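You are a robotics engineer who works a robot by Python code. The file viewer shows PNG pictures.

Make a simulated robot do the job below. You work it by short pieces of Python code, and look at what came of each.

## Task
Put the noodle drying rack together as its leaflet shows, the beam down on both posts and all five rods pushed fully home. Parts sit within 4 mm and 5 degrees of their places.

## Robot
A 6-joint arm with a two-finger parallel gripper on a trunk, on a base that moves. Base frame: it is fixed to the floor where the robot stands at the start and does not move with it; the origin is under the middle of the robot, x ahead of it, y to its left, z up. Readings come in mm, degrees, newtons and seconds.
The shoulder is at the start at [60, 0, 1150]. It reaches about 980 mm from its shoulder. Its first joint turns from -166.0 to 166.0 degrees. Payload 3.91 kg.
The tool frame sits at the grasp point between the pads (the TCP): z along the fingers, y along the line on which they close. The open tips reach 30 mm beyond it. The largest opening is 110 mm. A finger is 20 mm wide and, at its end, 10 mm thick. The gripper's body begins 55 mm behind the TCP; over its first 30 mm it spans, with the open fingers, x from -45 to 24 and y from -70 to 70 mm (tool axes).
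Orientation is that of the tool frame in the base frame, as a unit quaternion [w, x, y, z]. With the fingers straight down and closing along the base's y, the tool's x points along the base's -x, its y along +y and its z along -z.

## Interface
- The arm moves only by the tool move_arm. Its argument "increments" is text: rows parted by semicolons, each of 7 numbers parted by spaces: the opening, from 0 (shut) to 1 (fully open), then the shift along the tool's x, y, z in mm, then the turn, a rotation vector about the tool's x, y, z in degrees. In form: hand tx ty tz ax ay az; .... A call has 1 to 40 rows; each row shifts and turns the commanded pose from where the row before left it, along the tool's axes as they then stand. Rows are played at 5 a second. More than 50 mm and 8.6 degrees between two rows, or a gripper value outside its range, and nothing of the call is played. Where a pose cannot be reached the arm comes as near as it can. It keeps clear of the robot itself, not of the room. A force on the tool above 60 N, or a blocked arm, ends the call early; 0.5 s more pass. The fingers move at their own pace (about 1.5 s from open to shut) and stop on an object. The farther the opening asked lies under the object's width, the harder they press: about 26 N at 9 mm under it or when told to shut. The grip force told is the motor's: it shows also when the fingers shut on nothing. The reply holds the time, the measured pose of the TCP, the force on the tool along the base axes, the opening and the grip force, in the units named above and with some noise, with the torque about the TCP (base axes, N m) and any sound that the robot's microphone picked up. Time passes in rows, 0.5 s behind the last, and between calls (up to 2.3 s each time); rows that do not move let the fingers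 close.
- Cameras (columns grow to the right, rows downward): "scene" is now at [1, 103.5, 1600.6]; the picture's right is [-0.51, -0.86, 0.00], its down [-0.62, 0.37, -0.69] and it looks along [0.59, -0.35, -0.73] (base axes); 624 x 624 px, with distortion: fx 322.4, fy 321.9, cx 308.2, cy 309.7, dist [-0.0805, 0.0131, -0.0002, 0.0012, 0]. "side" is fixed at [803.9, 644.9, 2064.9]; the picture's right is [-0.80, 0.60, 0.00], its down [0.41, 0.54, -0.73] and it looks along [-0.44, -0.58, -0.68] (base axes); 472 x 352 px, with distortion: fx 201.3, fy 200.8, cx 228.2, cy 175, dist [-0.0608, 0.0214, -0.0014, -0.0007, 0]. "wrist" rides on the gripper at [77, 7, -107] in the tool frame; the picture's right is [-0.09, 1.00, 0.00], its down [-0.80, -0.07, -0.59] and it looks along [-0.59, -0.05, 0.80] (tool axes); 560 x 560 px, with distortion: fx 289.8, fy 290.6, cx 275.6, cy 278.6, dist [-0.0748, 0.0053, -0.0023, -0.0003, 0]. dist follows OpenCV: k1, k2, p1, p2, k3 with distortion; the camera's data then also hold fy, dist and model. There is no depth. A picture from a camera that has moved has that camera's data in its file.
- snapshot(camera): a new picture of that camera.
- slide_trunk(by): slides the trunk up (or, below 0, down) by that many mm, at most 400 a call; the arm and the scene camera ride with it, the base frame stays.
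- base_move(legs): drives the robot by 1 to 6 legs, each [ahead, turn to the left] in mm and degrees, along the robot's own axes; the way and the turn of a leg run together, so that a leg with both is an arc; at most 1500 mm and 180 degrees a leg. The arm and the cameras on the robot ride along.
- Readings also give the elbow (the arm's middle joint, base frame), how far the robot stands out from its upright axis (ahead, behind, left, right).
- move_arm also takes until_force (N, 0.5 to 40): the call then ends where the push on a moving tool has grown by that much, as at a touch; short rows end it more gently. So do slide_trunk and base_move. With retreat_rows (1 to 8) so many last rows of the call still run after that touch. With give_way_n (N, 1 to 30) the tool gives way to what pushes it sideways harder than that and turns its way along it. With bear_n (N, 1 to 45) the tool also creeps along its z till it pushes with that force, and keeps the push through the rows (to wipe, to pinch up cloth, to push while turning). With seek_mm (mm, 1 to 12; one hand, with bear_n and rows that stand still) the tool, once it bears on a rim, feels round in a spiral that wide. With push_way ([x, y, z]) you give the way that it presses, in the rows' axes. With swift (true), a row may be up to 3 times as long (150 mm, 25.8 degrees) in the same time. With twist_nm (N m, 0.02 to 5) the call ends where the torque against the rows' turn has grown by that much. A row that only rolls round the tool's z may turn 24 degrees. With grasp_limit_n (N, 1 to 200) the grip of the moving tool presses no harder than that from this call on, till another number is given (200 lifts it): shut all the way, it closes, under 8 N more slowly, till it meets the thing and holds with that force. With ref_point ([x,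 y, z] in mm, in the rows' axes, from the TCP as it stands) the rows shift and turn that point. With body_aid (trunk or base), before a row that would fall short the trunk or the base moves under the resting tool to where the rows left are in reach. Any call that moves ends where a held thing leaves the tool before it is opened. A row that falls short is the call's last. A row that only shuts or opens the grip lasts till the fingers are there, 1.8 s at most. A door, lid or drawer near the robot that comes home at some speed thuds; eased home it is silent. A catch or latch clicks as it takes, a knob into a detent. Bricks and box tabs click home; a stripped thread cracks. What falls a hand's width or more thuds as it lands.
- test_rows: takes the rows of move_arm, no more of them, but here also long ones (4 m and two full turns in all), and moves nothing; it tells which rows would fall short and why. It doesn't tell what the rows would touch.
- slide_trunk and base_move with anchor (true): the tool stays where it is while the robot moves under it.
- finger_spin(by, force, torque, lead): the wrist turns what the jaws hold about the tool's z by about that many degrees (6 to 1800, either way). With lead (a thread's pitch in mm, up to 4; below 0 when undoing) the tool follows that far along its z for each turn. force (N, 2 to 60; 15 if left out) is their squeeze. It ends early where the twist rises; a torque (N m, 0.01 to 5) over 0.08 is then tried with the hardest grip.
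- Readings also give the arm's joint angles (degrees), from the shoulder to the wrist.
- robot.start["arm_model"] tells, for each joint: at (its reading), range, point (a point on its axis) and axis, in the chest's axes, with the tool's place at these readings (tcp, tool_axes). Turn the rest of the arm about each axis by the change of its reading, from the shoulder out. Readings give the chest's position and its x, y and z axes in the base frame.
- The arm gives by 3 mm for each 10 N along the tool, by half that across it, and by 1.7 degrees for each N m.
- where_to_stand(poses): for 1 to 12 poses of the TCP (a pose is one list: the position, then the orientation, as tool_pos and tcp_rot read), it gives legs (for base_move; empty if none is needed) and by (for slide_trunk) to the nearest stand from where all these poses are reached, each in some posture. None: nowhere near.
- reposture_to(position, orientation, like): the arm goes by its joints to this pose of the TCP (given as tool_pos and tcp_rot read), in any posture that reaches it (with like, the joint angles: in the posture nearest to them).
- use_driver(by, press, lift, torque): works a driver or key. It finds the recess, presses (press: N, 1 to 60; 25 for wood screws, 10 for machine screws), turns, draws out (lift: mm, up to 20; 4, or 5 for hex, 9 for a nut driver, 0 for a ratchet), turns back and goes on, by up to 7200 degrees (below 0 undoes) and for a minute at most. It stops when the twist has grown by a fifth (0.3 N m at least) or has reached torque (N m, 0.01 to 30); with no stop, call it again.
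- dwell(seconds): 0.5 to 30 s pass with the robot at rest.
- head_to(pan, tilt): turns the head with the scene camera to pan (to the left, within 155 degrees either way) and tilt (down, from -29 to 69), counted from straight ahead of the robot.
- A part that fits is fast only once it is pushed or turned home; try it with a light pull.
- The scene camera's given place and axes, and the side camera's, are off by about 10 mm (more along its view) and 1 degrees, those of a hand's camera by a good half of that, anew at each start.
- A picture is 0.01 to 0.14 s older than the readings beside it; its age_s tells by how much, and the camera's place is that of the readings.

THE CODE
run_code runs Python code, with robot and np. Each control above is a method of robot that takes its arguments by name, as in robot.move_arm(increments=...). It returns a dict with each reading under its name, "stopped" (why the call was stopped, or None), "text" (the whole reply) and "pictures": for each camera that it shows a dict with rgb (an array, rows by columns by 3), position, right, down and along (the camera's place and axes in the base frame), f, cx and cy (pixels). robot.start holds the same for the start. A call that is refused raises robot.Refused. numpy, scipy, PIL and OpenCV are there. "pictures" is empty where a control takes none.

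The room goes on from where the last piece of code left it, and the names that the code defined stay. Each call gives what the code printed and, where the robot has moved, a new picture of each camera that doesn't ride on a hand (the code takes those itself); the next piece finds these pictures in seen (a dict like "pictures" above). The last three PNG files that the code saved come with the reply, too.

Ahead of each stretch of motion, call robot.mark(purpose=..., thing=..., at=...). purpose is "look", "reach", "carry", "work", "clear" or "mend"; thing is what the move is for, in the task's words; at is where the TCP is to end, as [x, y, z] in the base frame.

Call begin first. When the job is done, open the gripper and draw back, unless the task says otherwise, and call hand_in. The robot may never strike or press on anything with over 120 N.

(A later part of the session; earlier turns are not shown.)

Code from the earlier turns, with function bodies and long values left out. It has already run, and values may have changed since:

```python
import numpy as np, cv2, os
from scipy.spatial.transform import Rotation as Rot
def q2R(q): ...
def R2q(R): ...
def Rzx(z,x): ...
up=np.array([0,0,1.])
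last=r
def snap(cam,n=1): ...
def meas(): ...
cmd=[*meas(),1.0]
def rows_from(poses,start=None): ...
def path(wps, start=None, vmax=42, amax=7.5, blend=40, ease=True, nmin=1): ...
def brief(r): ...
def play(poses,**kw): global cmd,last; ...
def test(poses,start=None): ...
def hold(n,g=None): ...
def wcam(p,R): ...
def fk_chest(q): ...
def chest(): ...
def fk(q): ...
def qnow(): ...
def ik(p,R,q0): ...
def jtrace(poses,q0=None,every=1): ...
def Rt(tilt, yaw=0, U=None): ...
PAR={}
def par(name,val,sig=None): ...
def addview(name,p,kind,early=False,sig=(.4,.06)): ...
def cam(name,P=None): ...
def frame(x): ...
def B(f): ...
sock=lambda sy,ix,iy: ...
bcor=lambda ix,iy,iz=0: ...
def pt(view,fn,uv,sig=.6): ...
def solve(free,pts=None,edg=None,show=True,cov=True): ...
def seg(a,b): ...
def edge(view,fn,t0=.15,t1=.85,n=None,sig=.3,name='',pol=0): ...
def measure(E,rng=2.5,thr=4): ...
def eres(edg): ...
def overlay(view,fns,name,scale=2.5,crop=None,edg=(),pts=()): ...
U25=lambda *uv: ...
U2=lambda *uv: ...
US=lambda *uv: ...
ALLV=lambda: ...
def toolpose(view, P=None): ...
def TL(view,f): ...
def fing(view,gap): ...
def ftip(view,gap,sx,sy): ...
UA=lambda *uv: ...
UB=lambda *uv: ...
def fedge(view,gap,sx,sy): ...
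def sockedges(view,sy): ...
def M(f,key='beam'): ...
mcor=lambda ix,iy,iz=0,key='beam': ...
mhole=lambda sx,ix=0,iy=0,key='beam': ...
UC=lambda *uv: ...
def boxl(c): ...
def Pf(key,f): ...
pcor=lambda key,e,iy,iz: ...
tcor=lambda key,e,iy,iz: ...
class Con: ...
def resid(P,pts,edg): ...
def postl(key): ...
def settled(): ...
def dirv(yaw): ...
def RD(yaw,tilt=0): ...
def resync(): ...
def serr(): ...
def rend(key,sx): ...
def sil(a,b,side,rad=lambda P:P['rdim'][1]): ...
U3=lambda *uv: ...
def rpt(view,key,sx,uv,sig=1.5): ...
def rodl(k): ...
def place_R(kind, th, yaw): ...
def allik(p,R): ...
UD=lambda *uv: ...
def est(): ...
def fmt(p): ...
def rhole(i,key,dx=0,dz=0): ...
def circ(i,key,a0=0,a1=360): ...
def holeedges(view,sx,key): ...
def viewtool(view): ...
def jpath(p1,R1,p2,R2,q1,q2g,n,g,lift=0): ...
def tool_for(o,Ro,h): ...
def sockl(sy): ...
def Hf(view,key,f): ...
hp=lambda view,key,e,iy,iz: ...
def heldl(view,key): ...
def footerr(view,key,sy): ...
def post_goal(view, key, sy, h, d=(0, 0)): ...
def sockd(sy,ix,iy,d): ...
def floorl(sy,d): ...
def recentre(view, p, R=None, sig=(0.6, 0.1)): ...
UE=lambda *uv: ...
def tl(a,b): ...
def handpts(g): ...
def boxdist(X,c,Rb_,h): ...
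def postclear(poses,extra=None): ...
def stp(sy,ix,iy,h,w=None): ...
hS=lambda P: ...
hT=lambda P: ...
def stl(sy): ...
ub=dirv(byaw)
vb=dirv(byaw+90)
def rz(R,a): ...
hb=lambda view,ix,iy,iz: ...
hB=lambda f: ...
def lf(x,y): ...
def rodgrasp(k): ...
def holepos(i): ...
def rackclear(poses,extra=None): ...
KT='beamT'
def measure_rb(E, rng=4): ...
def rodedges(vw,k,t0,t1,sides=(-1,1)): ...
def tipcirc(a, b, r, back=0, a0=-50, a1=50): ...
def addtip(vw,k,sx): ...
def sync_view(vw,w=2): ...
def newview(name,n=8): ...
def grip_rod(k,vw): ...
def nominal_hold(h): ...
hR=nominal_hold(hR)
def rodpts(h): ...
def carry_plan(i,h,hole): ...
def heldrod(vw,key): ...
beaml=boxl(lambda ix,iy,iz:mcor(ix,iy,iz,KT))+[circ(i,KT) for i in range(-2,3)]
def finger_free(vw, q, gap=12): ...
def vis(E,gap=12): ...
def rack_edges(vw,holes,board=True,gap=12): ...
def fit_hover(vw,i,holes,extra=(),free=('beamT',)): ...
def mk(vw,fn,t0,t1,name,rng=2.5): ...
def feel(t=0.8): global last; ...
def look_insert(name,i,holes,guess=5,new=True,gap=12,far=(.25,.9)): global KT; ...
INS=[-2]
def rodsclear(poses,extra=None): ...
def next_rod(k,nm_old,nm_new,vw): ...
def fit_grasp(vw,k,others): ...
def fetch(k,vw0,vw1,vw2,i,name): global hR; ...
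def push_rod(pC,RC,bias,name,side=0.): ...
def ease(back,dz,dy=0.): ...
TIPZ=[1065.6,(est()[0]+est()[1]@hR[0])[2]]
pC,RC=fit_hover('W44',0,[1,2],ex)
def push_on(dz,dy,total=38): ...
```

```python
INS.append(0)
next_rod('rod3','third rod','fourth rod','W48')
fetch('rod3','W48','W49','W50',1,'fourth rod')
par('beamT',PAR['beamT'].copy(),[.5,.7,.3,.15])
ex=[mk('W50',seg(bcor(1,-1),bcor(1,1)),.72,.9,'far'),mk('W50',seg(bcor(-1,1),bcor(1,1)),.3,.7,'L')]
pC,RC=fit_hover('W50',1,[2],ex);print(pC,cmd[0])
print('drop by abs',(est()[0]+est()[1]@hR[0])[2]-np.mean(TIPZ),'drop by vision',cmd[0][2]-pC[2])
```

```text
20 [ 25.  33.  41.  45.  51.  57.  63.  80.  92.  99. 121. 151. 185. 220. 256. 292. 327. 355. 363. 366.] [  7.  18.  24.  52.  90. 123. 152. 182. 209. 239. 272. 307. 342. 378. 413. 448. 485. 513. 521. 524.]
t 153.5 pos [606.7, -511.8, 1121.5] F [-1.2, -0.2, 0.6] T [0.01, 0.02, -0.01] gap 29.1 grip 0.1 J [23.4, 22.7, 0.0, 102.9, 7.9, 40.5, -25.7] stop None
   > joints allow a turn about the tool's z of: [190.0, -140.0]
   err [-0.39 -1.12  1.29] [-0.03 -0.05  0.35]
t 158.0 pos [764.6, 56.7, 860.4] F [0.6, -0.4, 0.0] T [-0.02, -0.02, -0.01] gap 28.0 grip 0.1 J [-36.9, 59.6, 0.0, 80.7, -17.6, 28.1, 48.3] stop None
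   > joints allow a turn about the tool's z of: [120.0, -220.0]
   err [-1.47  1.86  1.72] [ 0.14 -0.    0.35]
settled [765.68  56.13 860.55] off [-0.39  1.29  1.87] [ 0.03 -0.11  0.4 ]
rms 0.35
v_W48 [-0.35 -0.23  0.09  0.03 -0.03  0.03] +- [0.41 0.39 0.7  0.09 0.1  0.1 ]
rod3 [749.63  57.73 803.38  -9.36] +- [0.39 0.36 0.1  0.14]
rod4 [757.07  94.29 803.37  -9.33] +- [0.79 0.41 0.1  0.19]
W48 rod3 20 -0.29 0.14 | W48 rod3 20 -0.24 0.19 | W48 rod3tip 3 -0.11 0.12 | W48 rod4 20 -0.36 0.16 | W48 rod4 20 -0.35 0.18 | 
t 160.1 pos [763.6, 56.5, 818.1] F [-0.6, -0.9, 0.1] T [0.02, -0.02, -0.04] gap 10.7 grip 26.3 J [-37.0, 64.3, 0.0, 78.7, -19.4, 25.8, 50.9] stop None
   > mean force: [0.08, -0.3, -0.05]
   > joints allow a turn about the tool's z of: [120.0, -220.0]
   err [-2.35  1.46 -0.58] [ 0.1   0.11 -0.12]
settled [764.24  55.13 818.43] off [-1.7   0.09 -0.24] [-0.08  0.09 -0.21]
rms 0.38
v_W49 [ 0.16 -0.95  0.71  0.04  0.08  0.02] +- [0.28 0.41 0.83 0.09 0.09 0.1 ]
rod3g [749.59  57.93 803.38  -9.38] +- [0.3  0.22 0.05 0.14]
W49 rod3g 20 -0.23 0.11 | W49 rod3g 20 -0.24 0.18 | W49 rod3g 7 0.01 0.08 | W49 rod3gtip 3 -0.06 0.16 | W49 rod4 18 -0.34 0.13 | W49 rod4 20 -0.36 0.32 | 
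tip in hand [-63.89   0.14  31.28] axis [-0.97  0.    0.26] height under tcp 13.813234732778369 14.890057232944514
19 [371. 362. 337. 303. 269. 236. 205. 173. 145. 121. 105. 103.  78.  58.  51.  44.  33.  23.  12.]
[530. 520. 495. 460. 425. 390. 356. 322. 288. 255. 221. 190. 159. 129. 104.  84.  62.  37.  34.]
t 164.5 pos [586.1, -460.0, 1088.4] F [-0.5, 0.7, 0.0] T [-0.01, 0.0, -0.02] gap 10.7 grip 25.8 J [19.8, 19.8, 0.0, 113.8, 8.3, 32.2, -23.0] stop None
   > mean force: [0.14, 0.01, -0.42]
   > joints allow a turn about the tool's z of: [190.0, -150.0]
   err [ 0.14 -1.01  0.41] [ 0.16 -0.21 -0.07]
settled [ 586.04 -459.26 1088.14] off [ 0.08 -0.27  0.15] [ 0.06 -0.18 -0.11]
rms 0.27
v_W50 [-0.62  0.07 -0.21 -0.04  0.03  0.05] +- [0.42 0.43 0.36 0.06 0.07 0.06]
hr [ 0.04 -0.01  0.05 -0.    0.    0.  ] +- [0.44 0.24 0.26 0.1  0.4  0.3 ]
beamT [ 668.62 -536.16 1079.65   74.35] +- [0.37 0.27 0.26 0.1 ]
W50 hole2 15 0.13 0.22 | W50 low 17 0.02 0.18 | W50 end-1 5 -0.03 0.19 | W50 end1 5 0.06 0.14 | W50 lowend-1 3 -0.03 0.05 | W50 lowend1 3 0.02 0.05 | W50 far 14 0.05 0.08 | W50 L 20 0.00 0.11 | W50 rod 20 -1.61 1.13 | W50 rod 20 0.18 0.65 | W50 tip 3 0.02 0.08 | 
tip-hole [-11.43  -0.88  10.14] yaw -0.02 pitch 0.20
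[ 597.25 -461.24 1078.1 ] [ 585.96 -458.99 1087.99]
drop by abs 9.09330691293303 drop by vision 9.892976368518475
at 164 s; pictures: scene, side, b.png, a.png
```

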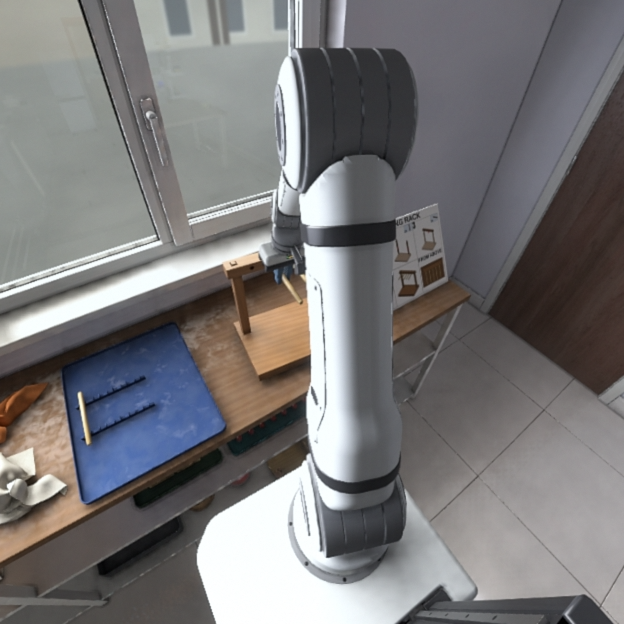

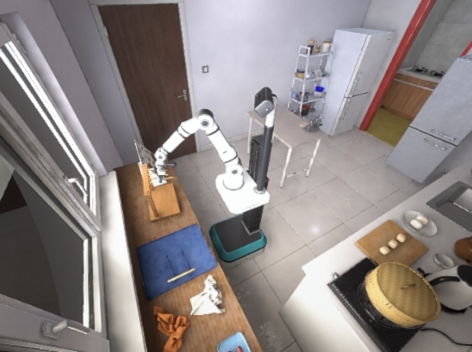

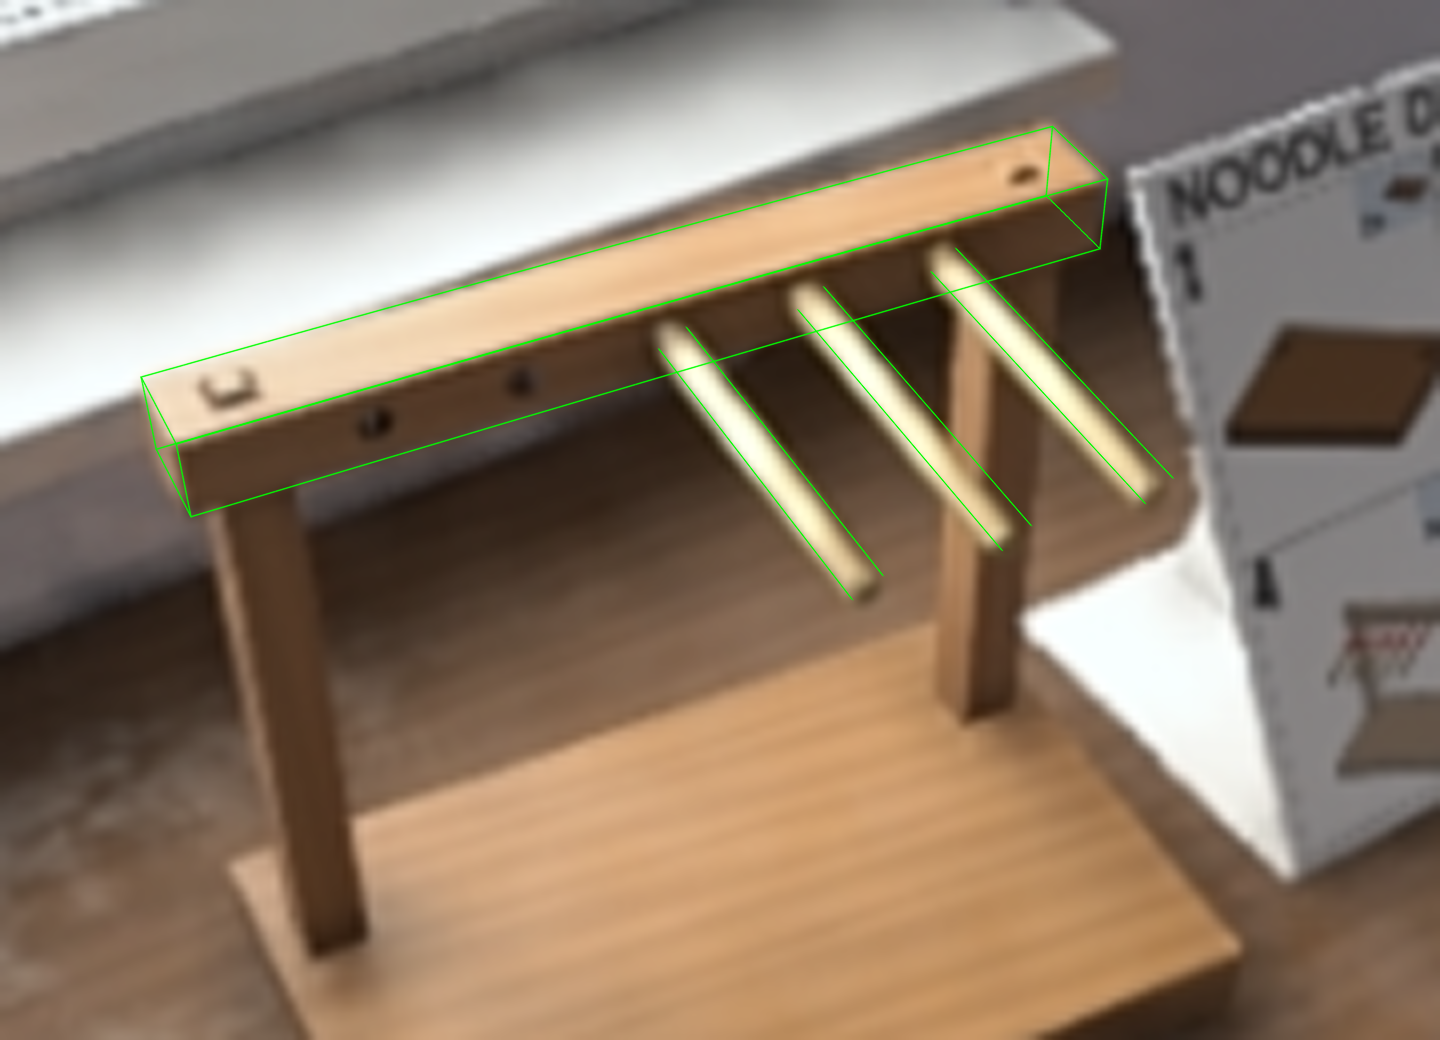

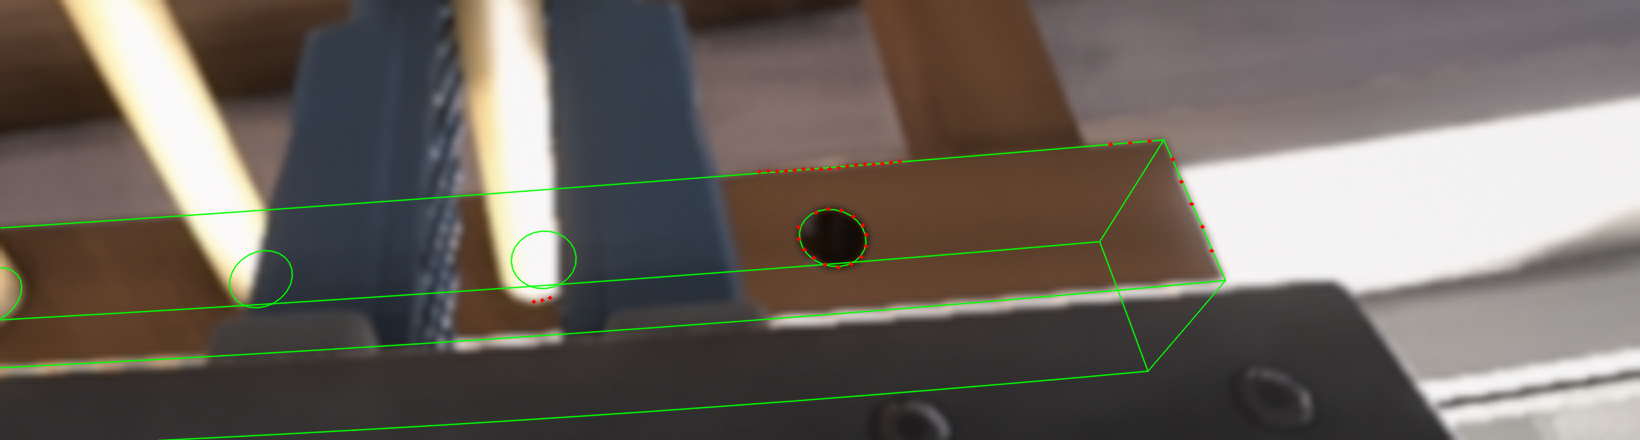

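```python
def push_rod(pC,RC,bias,name,side=0.):
    p=pC+up*bias+vb*side
    robot.mark(purpose='work',thing=name,at=fmt(p+ub*30))
    ds=[-2.5,-.5,1.5,3.5,6,9,13,17,21,25,28,30.5,32.5,34.5,36.5,38.5,40.5,42,43.5]
    first=(cmd[0]+p-ub*5)/2
    play([(first,RC,0),(p-ub*5,RC,0)]+[(p+ub*d+up*np.interp(d,[0,7,14,34],[0,.3,.3,-.3]),RC,0) for d in ds],until_force=5)
    serr();print('travel',(est()[0]-p)@ub)
push_rod(pC,RC,2.3,'fourth rod',.2)
mv,e=look_insert('W51',1,[2],6,far=(.72,.9))
```

```text
t 168.8 pos [630.7, -471.7, 1079.9] F [-3.1, 2.0, 1.2] T [0.02, 0.06, -0.03] gap 10.8 grip 25.5 J [18.2, 25.8, 0.0, 105.3, 6.9, 34.9, -20.0] stop stopped in row 19: the force on the tool changed by as much as was asked; the commanded pose now lies on the row's line, as far along as the tool got
   > joints allow a turn about the tool's z of: [190.0, -150.0]
   > stopped in row 19: the force on the tool changed by as much as was asked; the commanded pose now lies on the row's line, as far along as the tool got
settled [ 631.02 -471.56 1080.64] off [0.32 0.14 0.74] [-0.01  0.05 -0.16]
travel 35.16550913768856
beam moved [ 5.9  -0.12  0.46] yaw -0.23 tip-hole [29.32  0.01  1.45] view [ 0.08  0.2  -0.12 -0.05  0.03  0.02]
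W51 hole2 13 0.55 0.20 | W51 low 20 0.09 0.07 | W51 end1 5 0.09 0.20 | W51 lowend1 3 -0.09 0.08 | W51 far 15 0.00 0.09 |
at 169 s; pictures: scene, side, a.png
```

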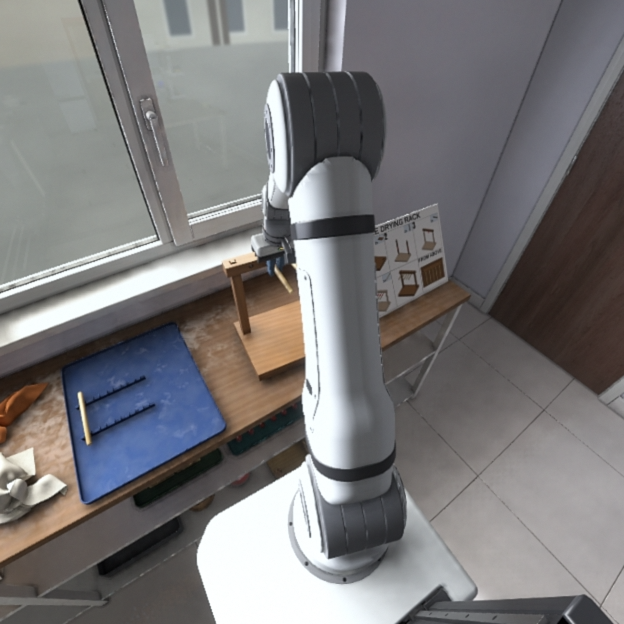

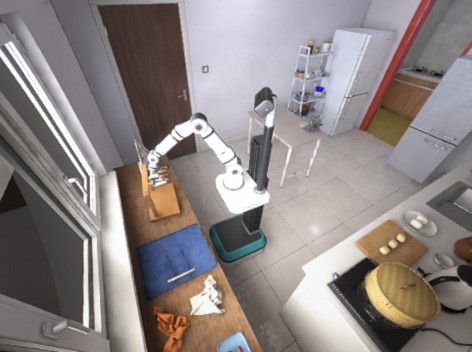

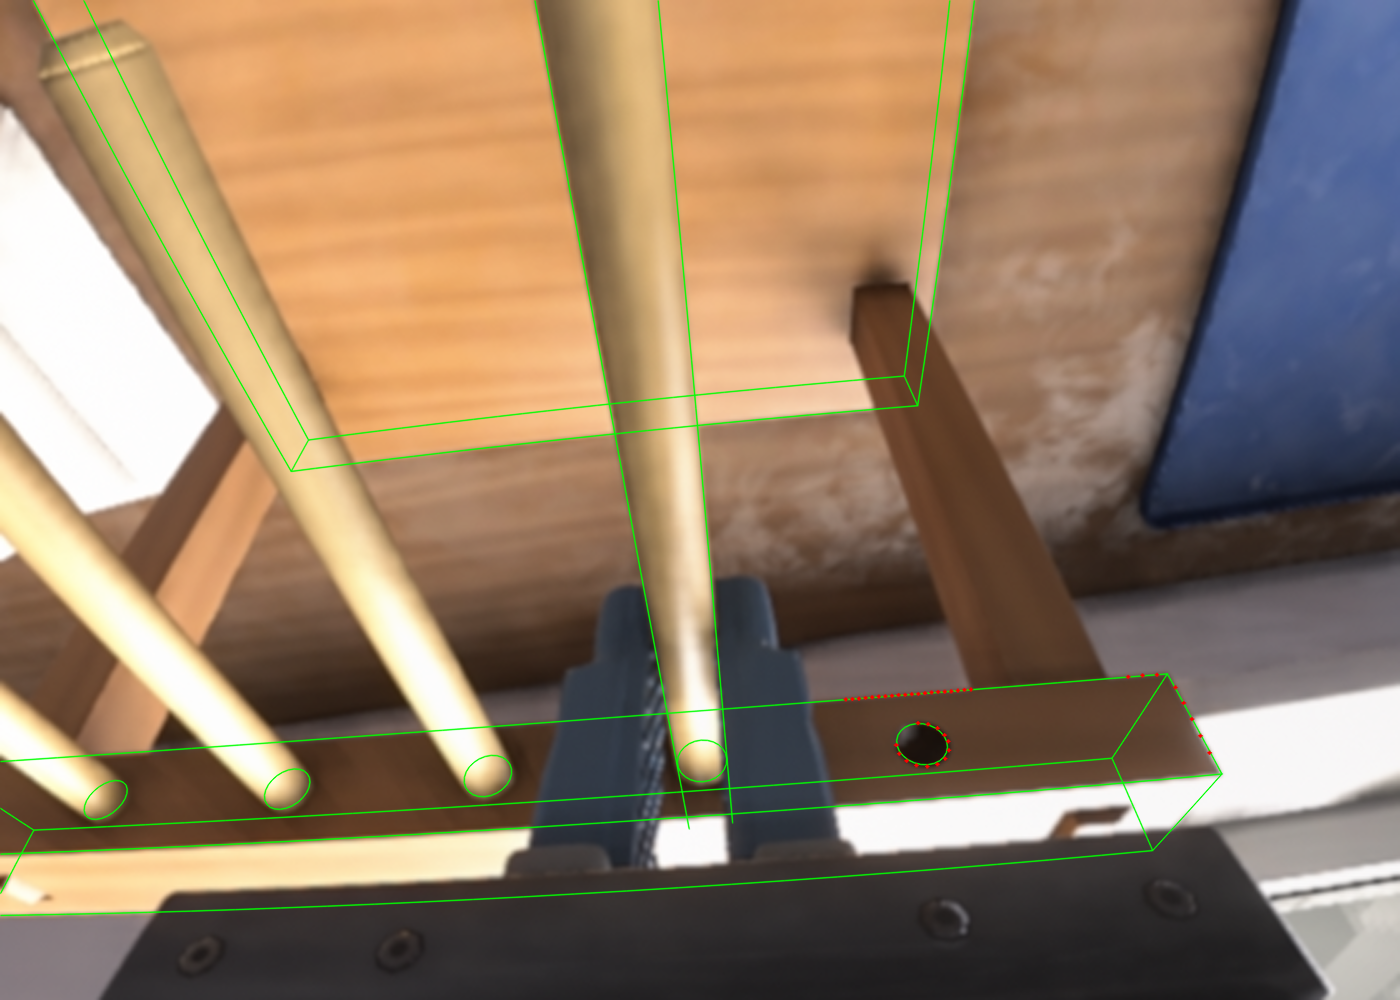

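```python
ease(6.4,-0.4)
mv,e=look_insert('W52',1,[2],1,far=(.72,.9))
```

```text
t 170.0 pos [625.0, -472.0, 1078.3] F [-0.2, 0.4, 0.2] T [-0.01, 0.0, 0.01] gap 10.8 grip 25.4 J [18.5, 25.2, 0.0, 106.5, 7.2, 34.3, -20.6] stop None
   > mean force: [-0.11, 0.51, -0.24]
   > joints allow a turn about the tool's z of: [190.0, -150.0]
   err [ 0.3  -2.09 -1.57] [ 0.09 -0.15  0.21]
settled [ 624.93 -471.04 1079.8 ] off [ 0.23 -1.13 -0.07] [-0.   -0.13  0.05]
beam moved [ 0.41 -1.11 -0.06] yaw -0.14 tip-hole [29.5   0.05  1.29] view [ 0.4   0.53 -0.05 -0.11  0.05  0.02]
W52 hole2 14 0.49 0.21 | W52 low 20 0.02 0.08 | W52 end1 5 0.05 0.07 | W52 lowend1 3 -0.04 0.05 | W52 far 15 0.03 0.11 |
at 170 s; pictures: scene, side, a.png
```

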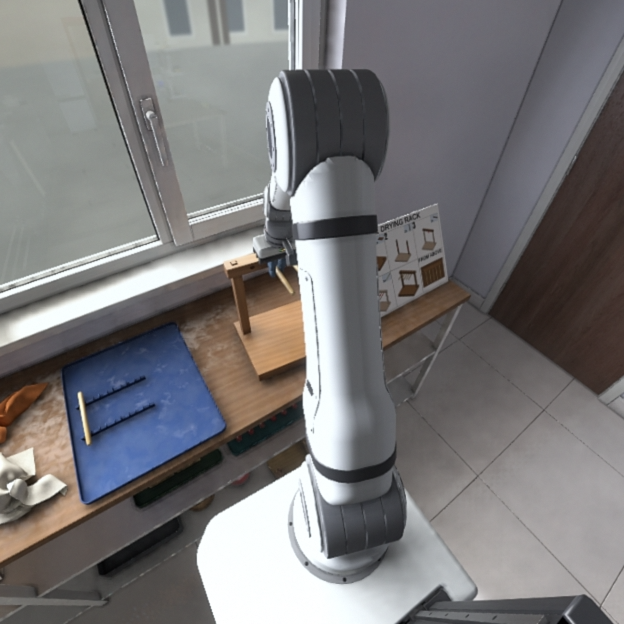

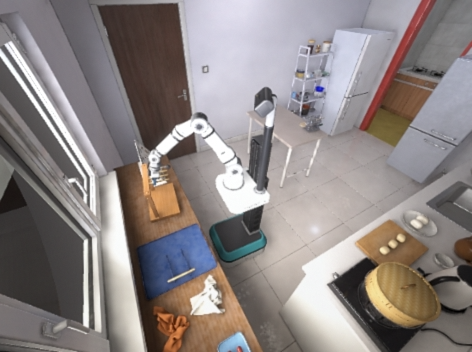

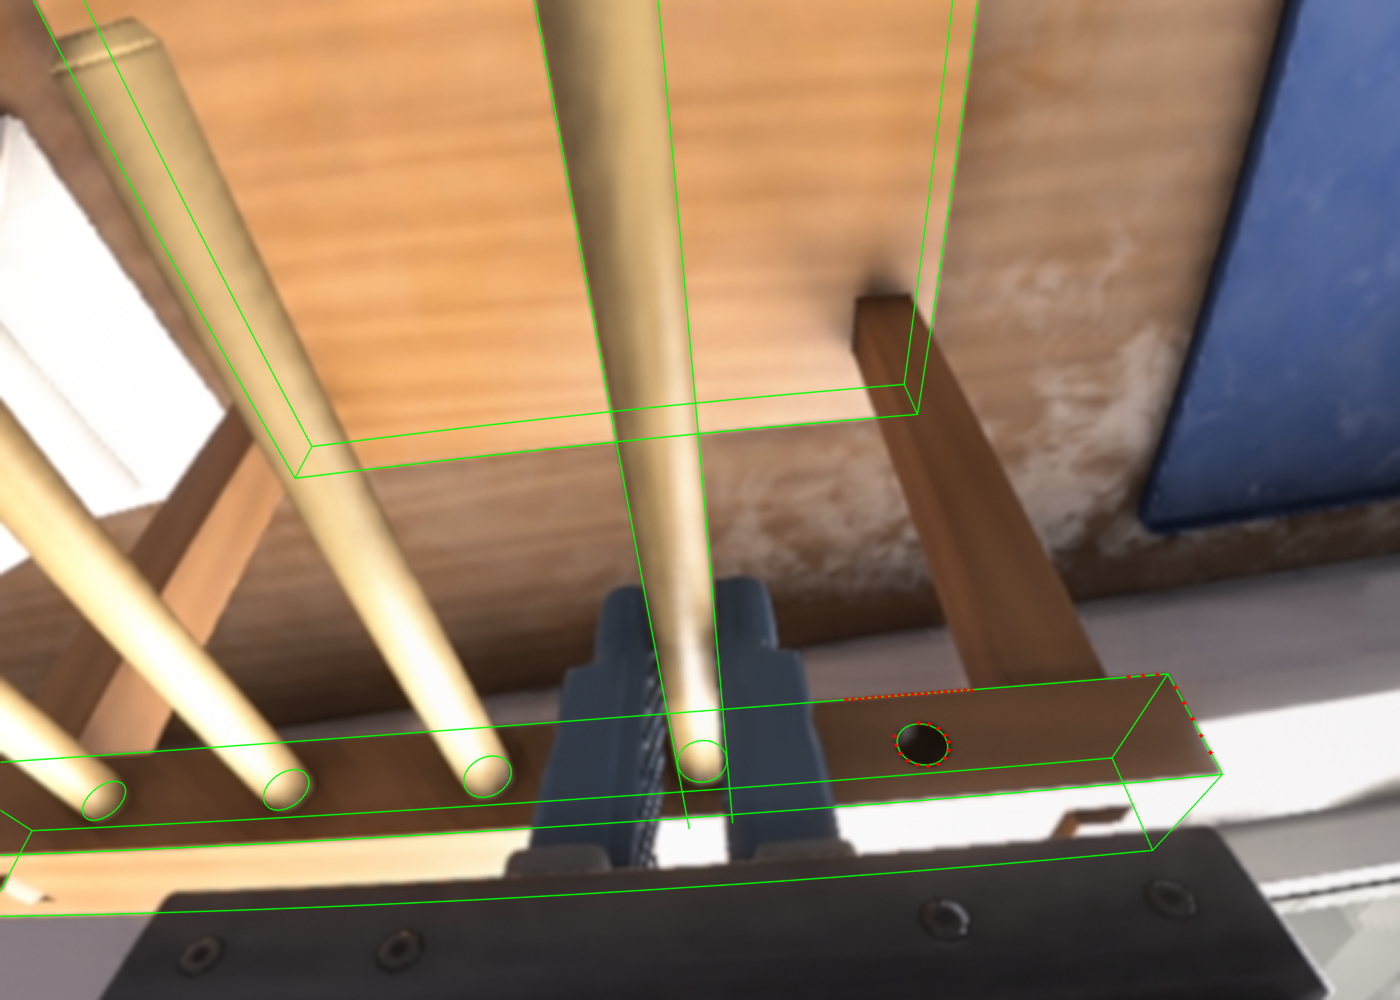

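```python
INS.append(1)
next_rod('rod4','fourth rod','fifth rod','W53')
```

```text
20 [ 25.  31.  40.  47.  54.  63.  82.  92. 101. 124. 154. 188. 223. 259. 294. 330. 366. 393. 400. 402.] [  8.  14.  19.  45.  82. 112. 136. 161. 190. 223. 257. 293. 328. 363. 399. 434. 471. 499. 507. 509.]
t 171.7 pos [620.1, -460.4, 1115.0] F [0.0, 0.6, -0.2] T [0.01, -0.03, -0.02] gap 28.8 grip 0.1 J [17.8, 21.3, 0.0, 106.2, 6.2, 38.3, -18.9] stop None
   > joints allow a turn about the tool's z of: [190.0, -150.0]
   err [-0.42  2.59 -1.11] [ 0.06 -0.03 -0.05]
t 176.0 pos [771.4, 94.1, 859.5] F [0.3, -0.3, -0.1] T [-0.03, 0.02, -0.01] gap 28.0 grip 0.0 J [-39.8, 62.6, 0.0, 74.3, -17.3, 32.2, 50.6] stop None
   > joints allow a turn about the tool's z of: [120.0, -220.0]
   err [-1.99  2.49  0.83] [-0.2  -0.2   0.17]
settled [771.67  94.43 857.7 ] off [-1.72  2.82 -0.97] [-0.24 -0.13  0.02]
rms 0.3
v_W53 [-0.5   0.45 -0.46 -0.02  0.07 -0.03] +- [0.53 0.45 0.61 0.09 0.1  0.1 ]
rod4 [757.06  94.71 803.37  -9.31] +- [0.67 0.58 0.1  0.15]
W53 rod4 20 -0.27 0.14 | W53 rod4 20 -0.23 0.25 | W53 rod4tip 3 -0.01 0.18 |
at 176 s; pictures: scene, side, a.png, b.png
```

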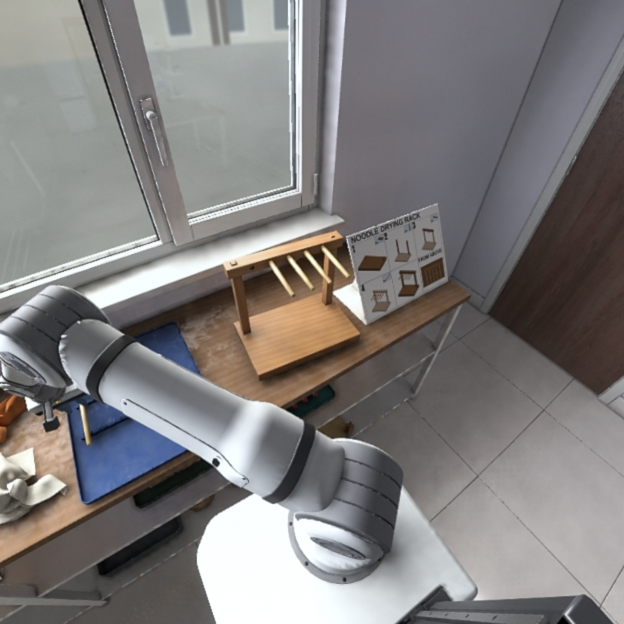

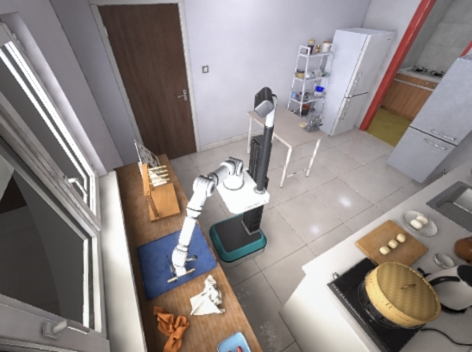

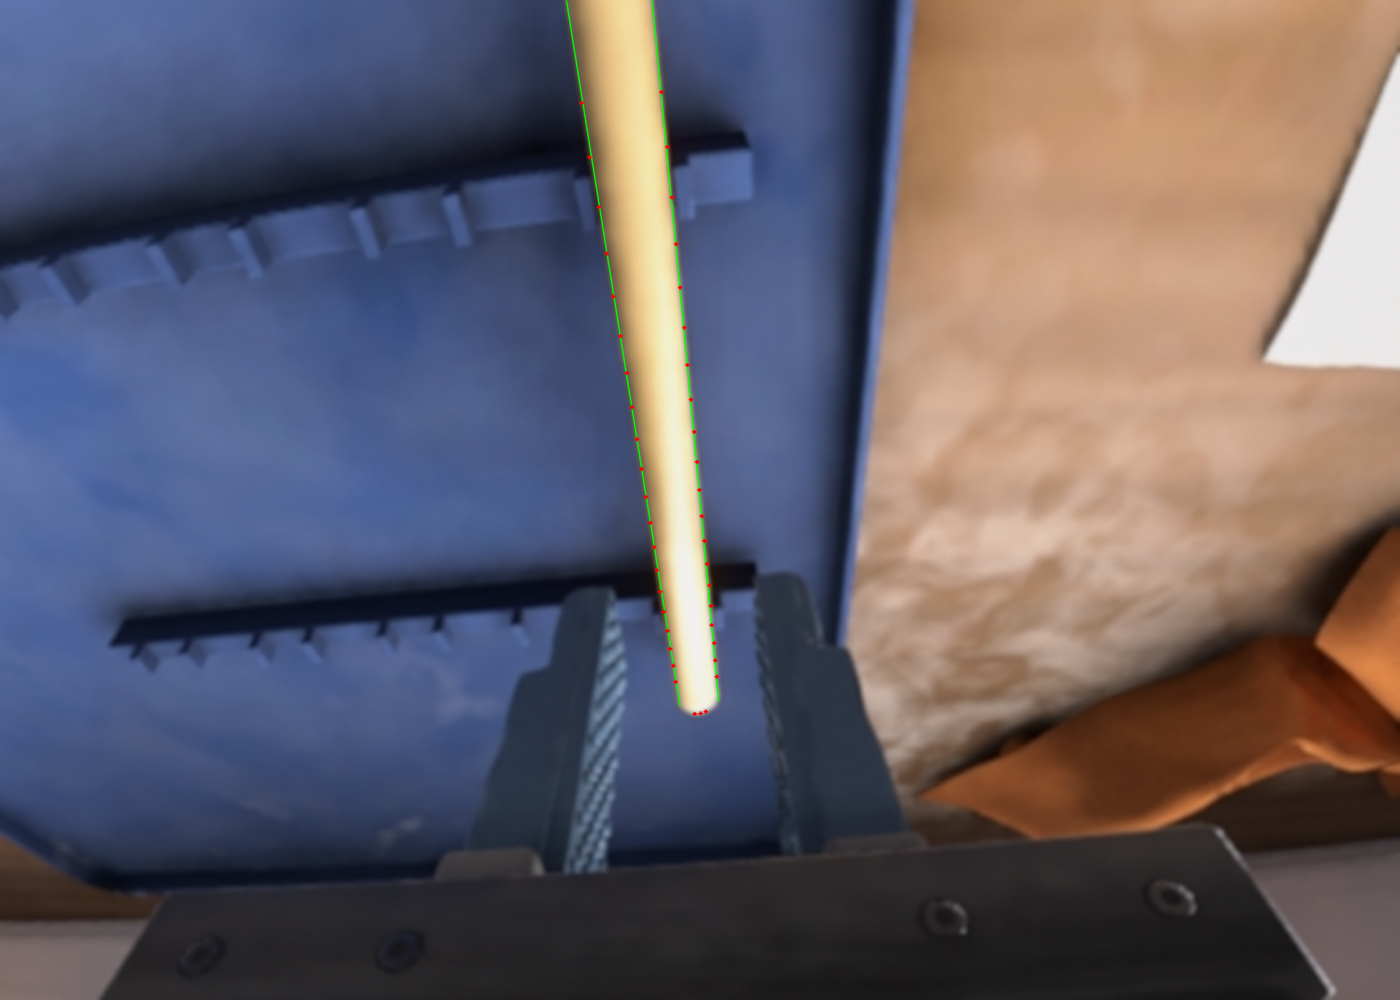

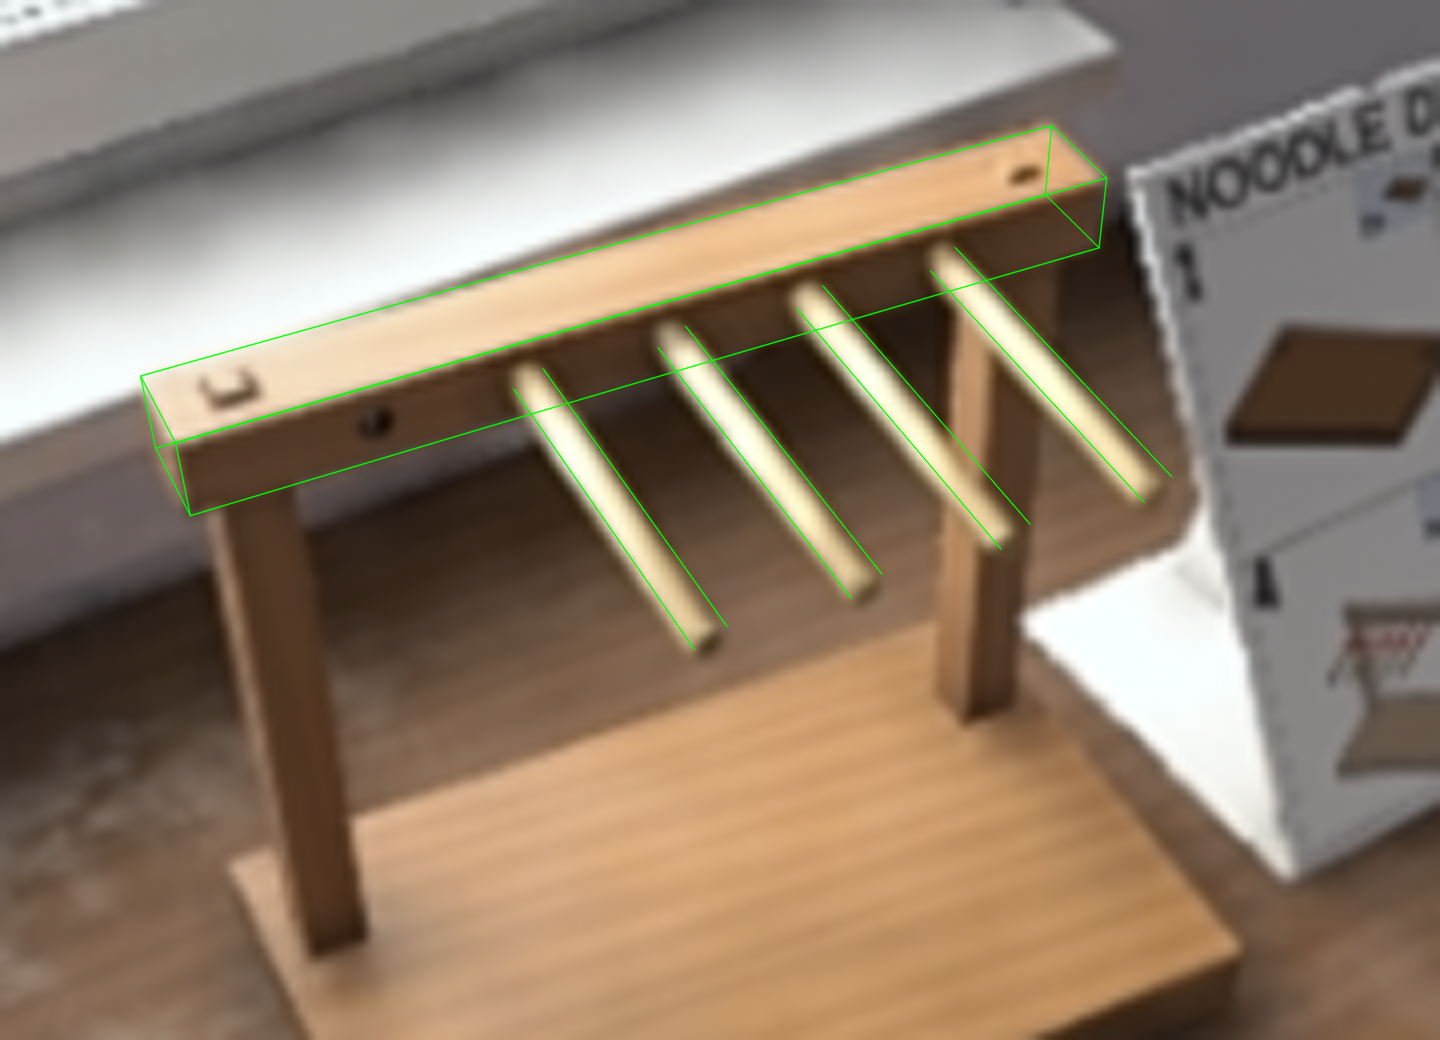

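```python
fetch('rod4','W53','W54','W55',2,'fifth rod')
overlay('W55',beaml+boxl(bcor),'a.png',2.5)
```

```text
t 178.2 pos [772.3, 91.5, 817.6] F [0.4, 1.0, 1.6] T [0.02, 0.06, 0.0] gap 10.9 grip 25.8 J [-39.5, 67.0, 0.0, 72.2, -17.7, 30.0, 51.0] stop None
   > mean force: [0.29, 0.64, 0.65]
   > joints allow a turn about the tool's z of: [120.0, -220.0]
   err [-1.07 -0.54 -1.07] [ 0.09  0.23 -0.06]
settled [772.64  90.68 817.66] off [-0.73 -1.36 -1.01] [ 0.01  0.23 -0.02]
rms 0.28
v_W54 [ 0.49 -0.37  0.11  0.01  0.02  0.05] +- [0.57 0.37 0.61 0.09 0.1  0.1 ]
rod4g [757.02  93.85 803.38  -9.39] +- [0.29 0.62 0.05 0.15]
W54 rod4g 20 -0.24 0.09 | W54 rod4g 20 -0.26 0.22 | W54 rod4g 7 -0.03 0.04 | W54 rod4gtip 3 -0.04 0.17 | 
tip in hand [-62.99  -0.04  31.01] axis [-0.97 -0.    0.25] height under tcp 13.928345011339843 14.255094909070522
18 [407. 397. 370. 333. 297. 263. 228. 194. 163. 135. 113. 103.  88.  63.  46.  34.  22.  11.]
[515. 504. 477. 439. 402. 364. 328. 292. 257. 221. 185. 152. 122.  98.  83.  63.  37.  34.]
t 182.4 pos [603.0, -411.8, 1087.5] F [0.1, 0.5, 0.0] T [0.0, 0.0, 0.01] gap 10.9 grip 26.1 J [13.2, 18.9, 0.0, 115.1, 4.6, 31.3, -13.9] stop None
   > mean force: [0.07, -0.12, 0.1]
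   > joints allow a turn about the tool's z of: [180.0, -160.0]
   err [ 1.51 -2.59 -0.66] [-0.24 -0.15  0.24]
settled [ 603.78 -410.35 1087.82] off [ 2.29 -1.15 -0.34] [-0.21 -0.09  0.16]
at 182 s; pictures: scene, side, a.png
```

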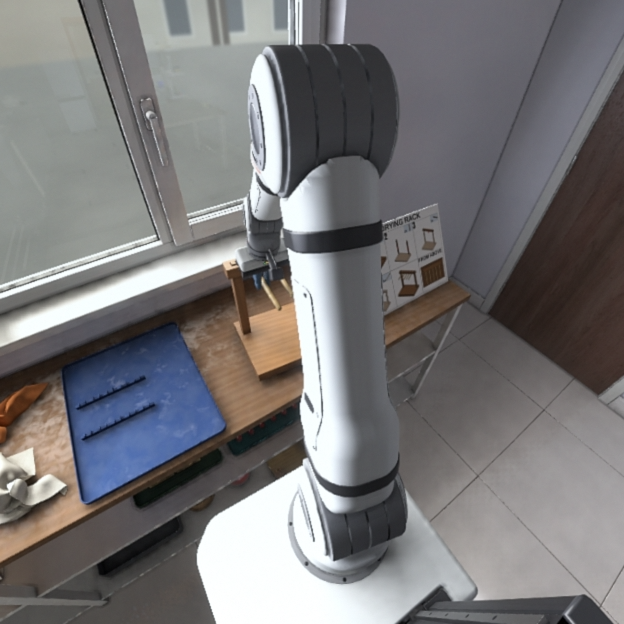

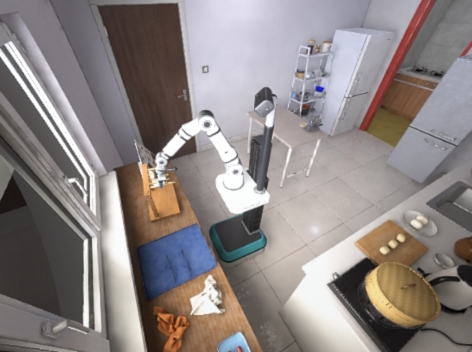

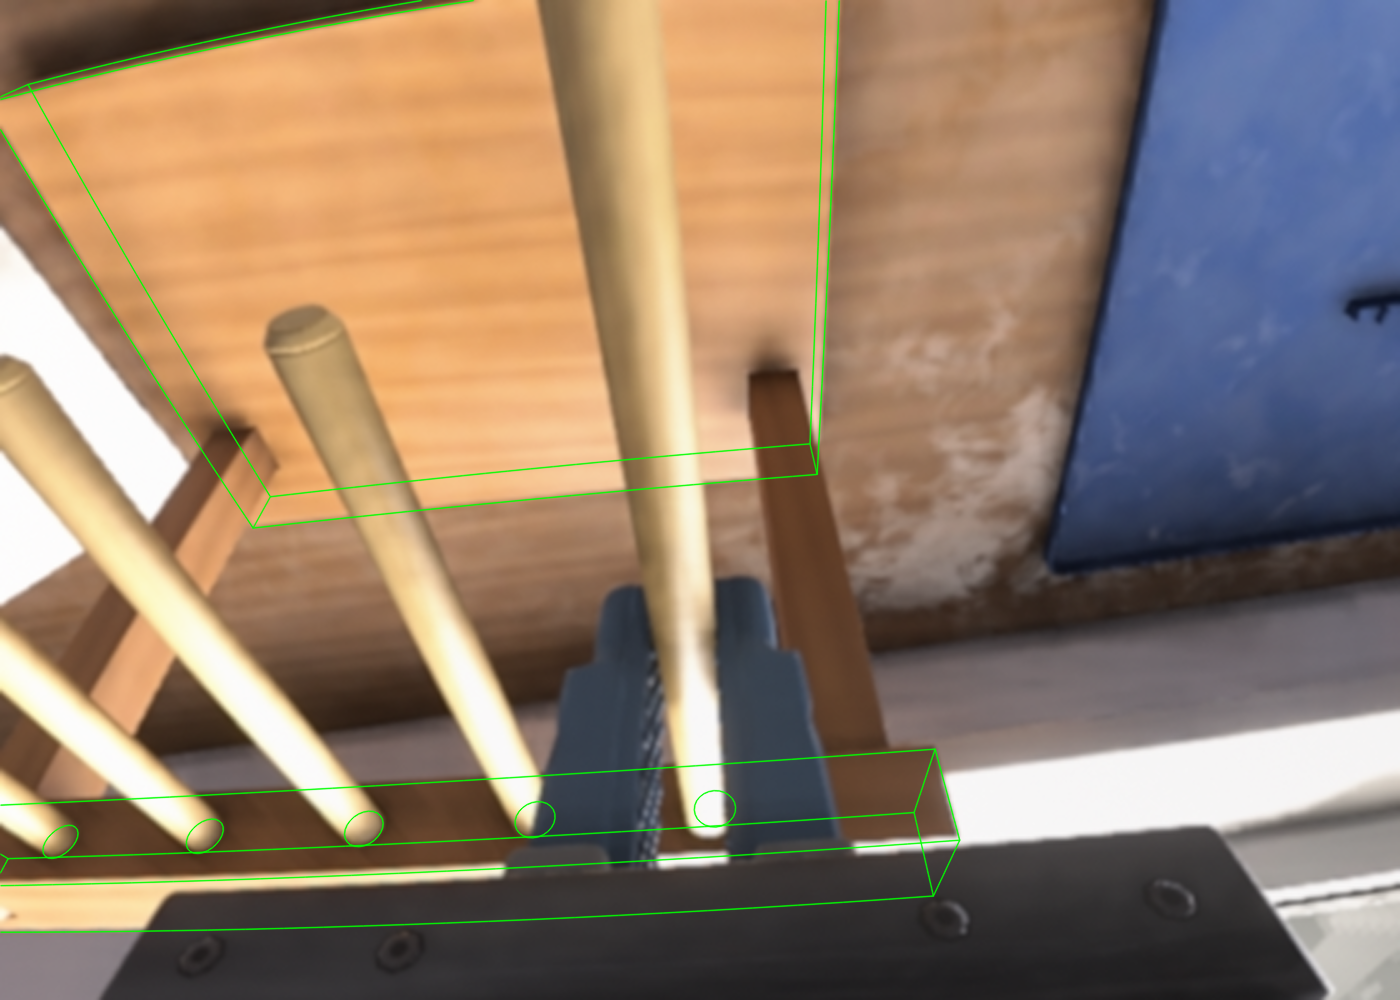

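```python
par('beamT',PAR['beamT'].copy(),[.5,.7,.3,.15])
ex=[mk('W55',seg(bcor(-1,1),bcor(1,1)),.3,.7,'L'),
    mk('W55',seg(bcor(1,-1),bcor(1,1)),.33,.62,'far'),
    mk('W55',seg(bcor(-1,-1),bcor(1,-1)),.1,.6,'R'),
    mk('W55',seg(mcor(-1,1,1,KT),mcor(1,1,1,KT)),.975,.995,'lowL')]
pC,RC=fit_hover('W55',2,[],ex)
print('move by vision',frame(PAR['board'])[1].T@(pC-cmd[0]),'drop by abs',(est()[0]+est()[1]@hR[0])[2]-np.mean(TIPZ))
print(np.degrees(Rot.from_matrix(RC@cmd[1].T).as_rotvec()))
```

```text
rms 0.23
v_W55 [-0.8   0.33 -0.07 -0.1   0.04 -0.05] +- [0.43 0.46 0.44 0.07 0.07 0.07]
hr [ 0.09  0.03  0.11  0.    0.   -0.  ] +- [0.44 0.24 0.27 0.1  0.4  0.3 ]
beamT [ 668.39 -536.37 1079.51   74.39] +- [0.47 0.35 0.28 0.14]
W55 end1 5 0.01 0.15 | W55 lowend1 3 -0.04 0.12 | W55 L 20 0.02 0.12 | W55 far 20 0.00 0.09 | W55 R 20 -0.01 0.06 | W55 lowL 3 0.01 0.08 | W55 rod 20 -0.73 0.65 | W55 rod 19 0.11 0.18 | W55 tip 3 0.05 0.10 | 
tip-hole [-7.85 -0.69 10.16] yaw 0.26 pitch 0.23
move by vision [ 7.9   1.01 -9.88] drop by abs 8.37678997027615
[ 0.06  0.23 -0.26]
at 182 s; pictures: a.png
```

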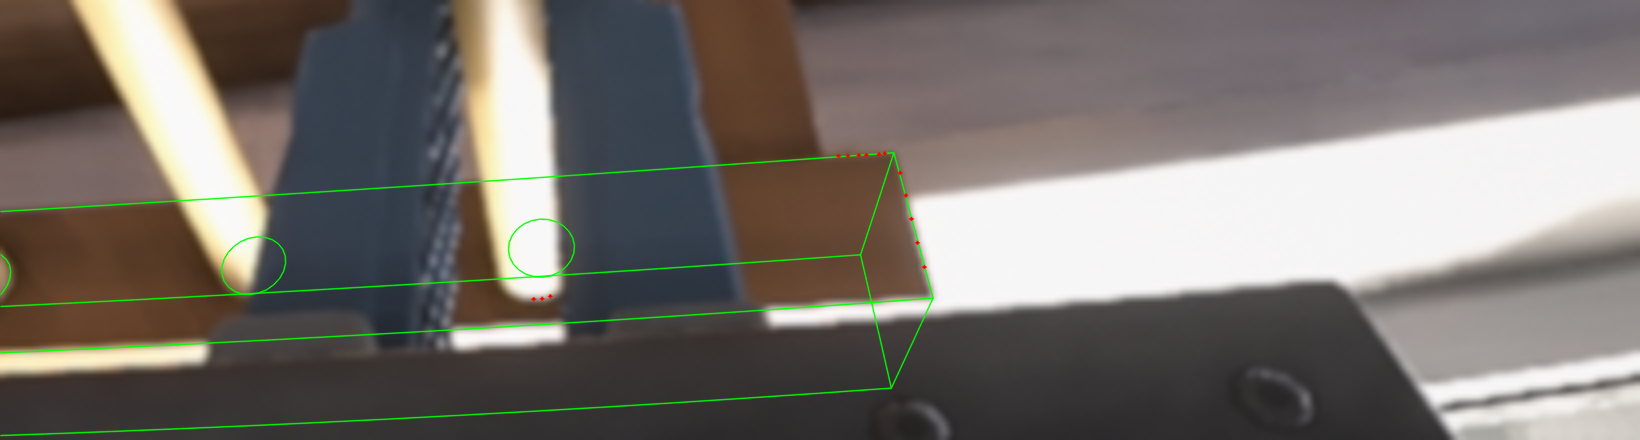

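```python
push_rod(pC,RC,2.6,'fifth rod',.2)
print(last['text'])
```

```text
t 186.9 pos [647.1, -421.3, 1079.8] F [-3.6, 0.8, -0.6] T [0.02, 0.14, 0.0] gap 10.9 grip 26.3 J [12.1, 24.9, 0.0, 106.7, 3.4, 34.4, -11.3] stop stopped in row 20: the force on the tool changed by as much as was asked; the commanded pose now lies on the row's line, as far along as the tool got
   > joints allow a turn about the tool's z of: [180.0, -160.0]
   > stopped in row 20: the force on the tool changed by as much as was asked; the commanded pose now lies on the row's line, as far along as the tool got
settled [ 648.27 -421.53 1080.24] off [ 1.17 -0.23  0.44] [-0.02 -0.01 -0.09]
travel 39.873829582464886
time: 186.9
tool_pos: [647.1, -421.3, 1079.8]
tcp_rot: [0.122, 0.135, 0.983, -0.018]
ft_force: [-3.6, 0.8, -0.6]
torque: [0.02, 0.14, 0.0]
finger_gap: 10.9
grip_force: 26.3
joint angles: [12.1, 24.9, 0.0, 106.7, 3.4, 34.4, -11.3]
elbow: [321.6, -282.9, 1494.4]
joints allow a turn about the tool's z of: [180.0, -160.0]
trunk travel left (down, up): [-575.0, 35.0]
robot x, y, heading: [79.5, -185.4, -12.7]
stands out: [633.0, 260.0, 263.0, 263.0]
chest position: [80.0, -185.3, 1149.8]
chest axes: [[0.9771, -0.2128, 0.0001], [0.2128, 0.9771, 0.0], [-0.0001, 0.0, 1.0]]
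head pan, tilt: [-31.0, 46.6]
stopped in row 20: the force on the tool changed by as much as was asked; the commanded pose now lies on the row's line, as far along as the tool got
at 187 s; pictures: scene, side
```

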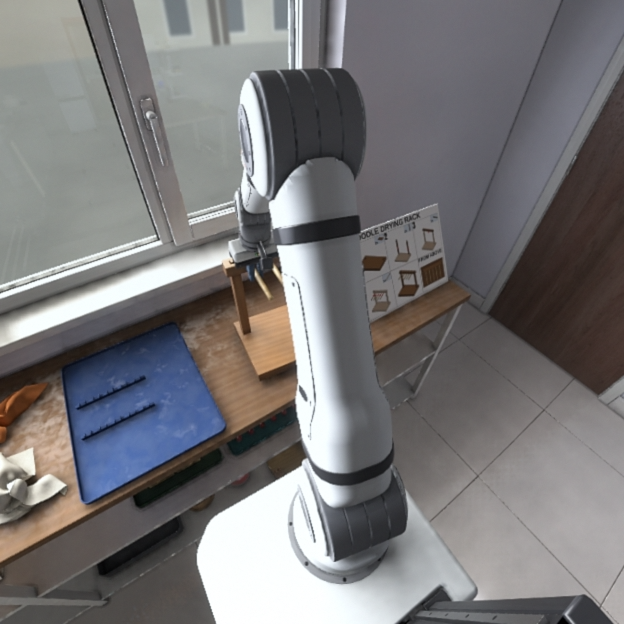

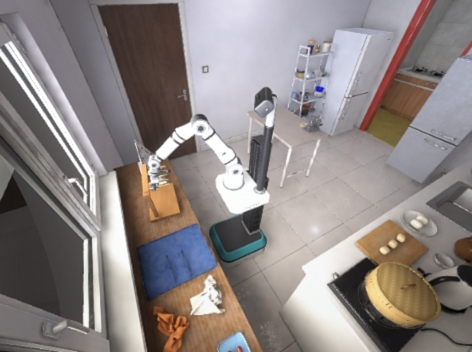

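```python
mv,e=look_insert('W56',2,[],7,far=(.35,.62))
print('tcp rel hole',frame(PAR['board'])[1].T@(est()[0]+est()[1]@hR[0]-rhole(2,'beamT')(PAR)))
```

```text
beam moved [7.15 0.23 0.72] yaw -0.12 tip-hole [30.16  0.41  0.46] view [-0.05  0.24  0.12 -0.06 -0.01 -0.01]
W56 end1 5 -0.01 0.18 | W56 lowend1 3 0.00 0.05 | W56 far 20 0.03 0.13 | 
tcp rel hole [36.88  0.71  0.8 ]
at 187 s; pictures: a.png
```

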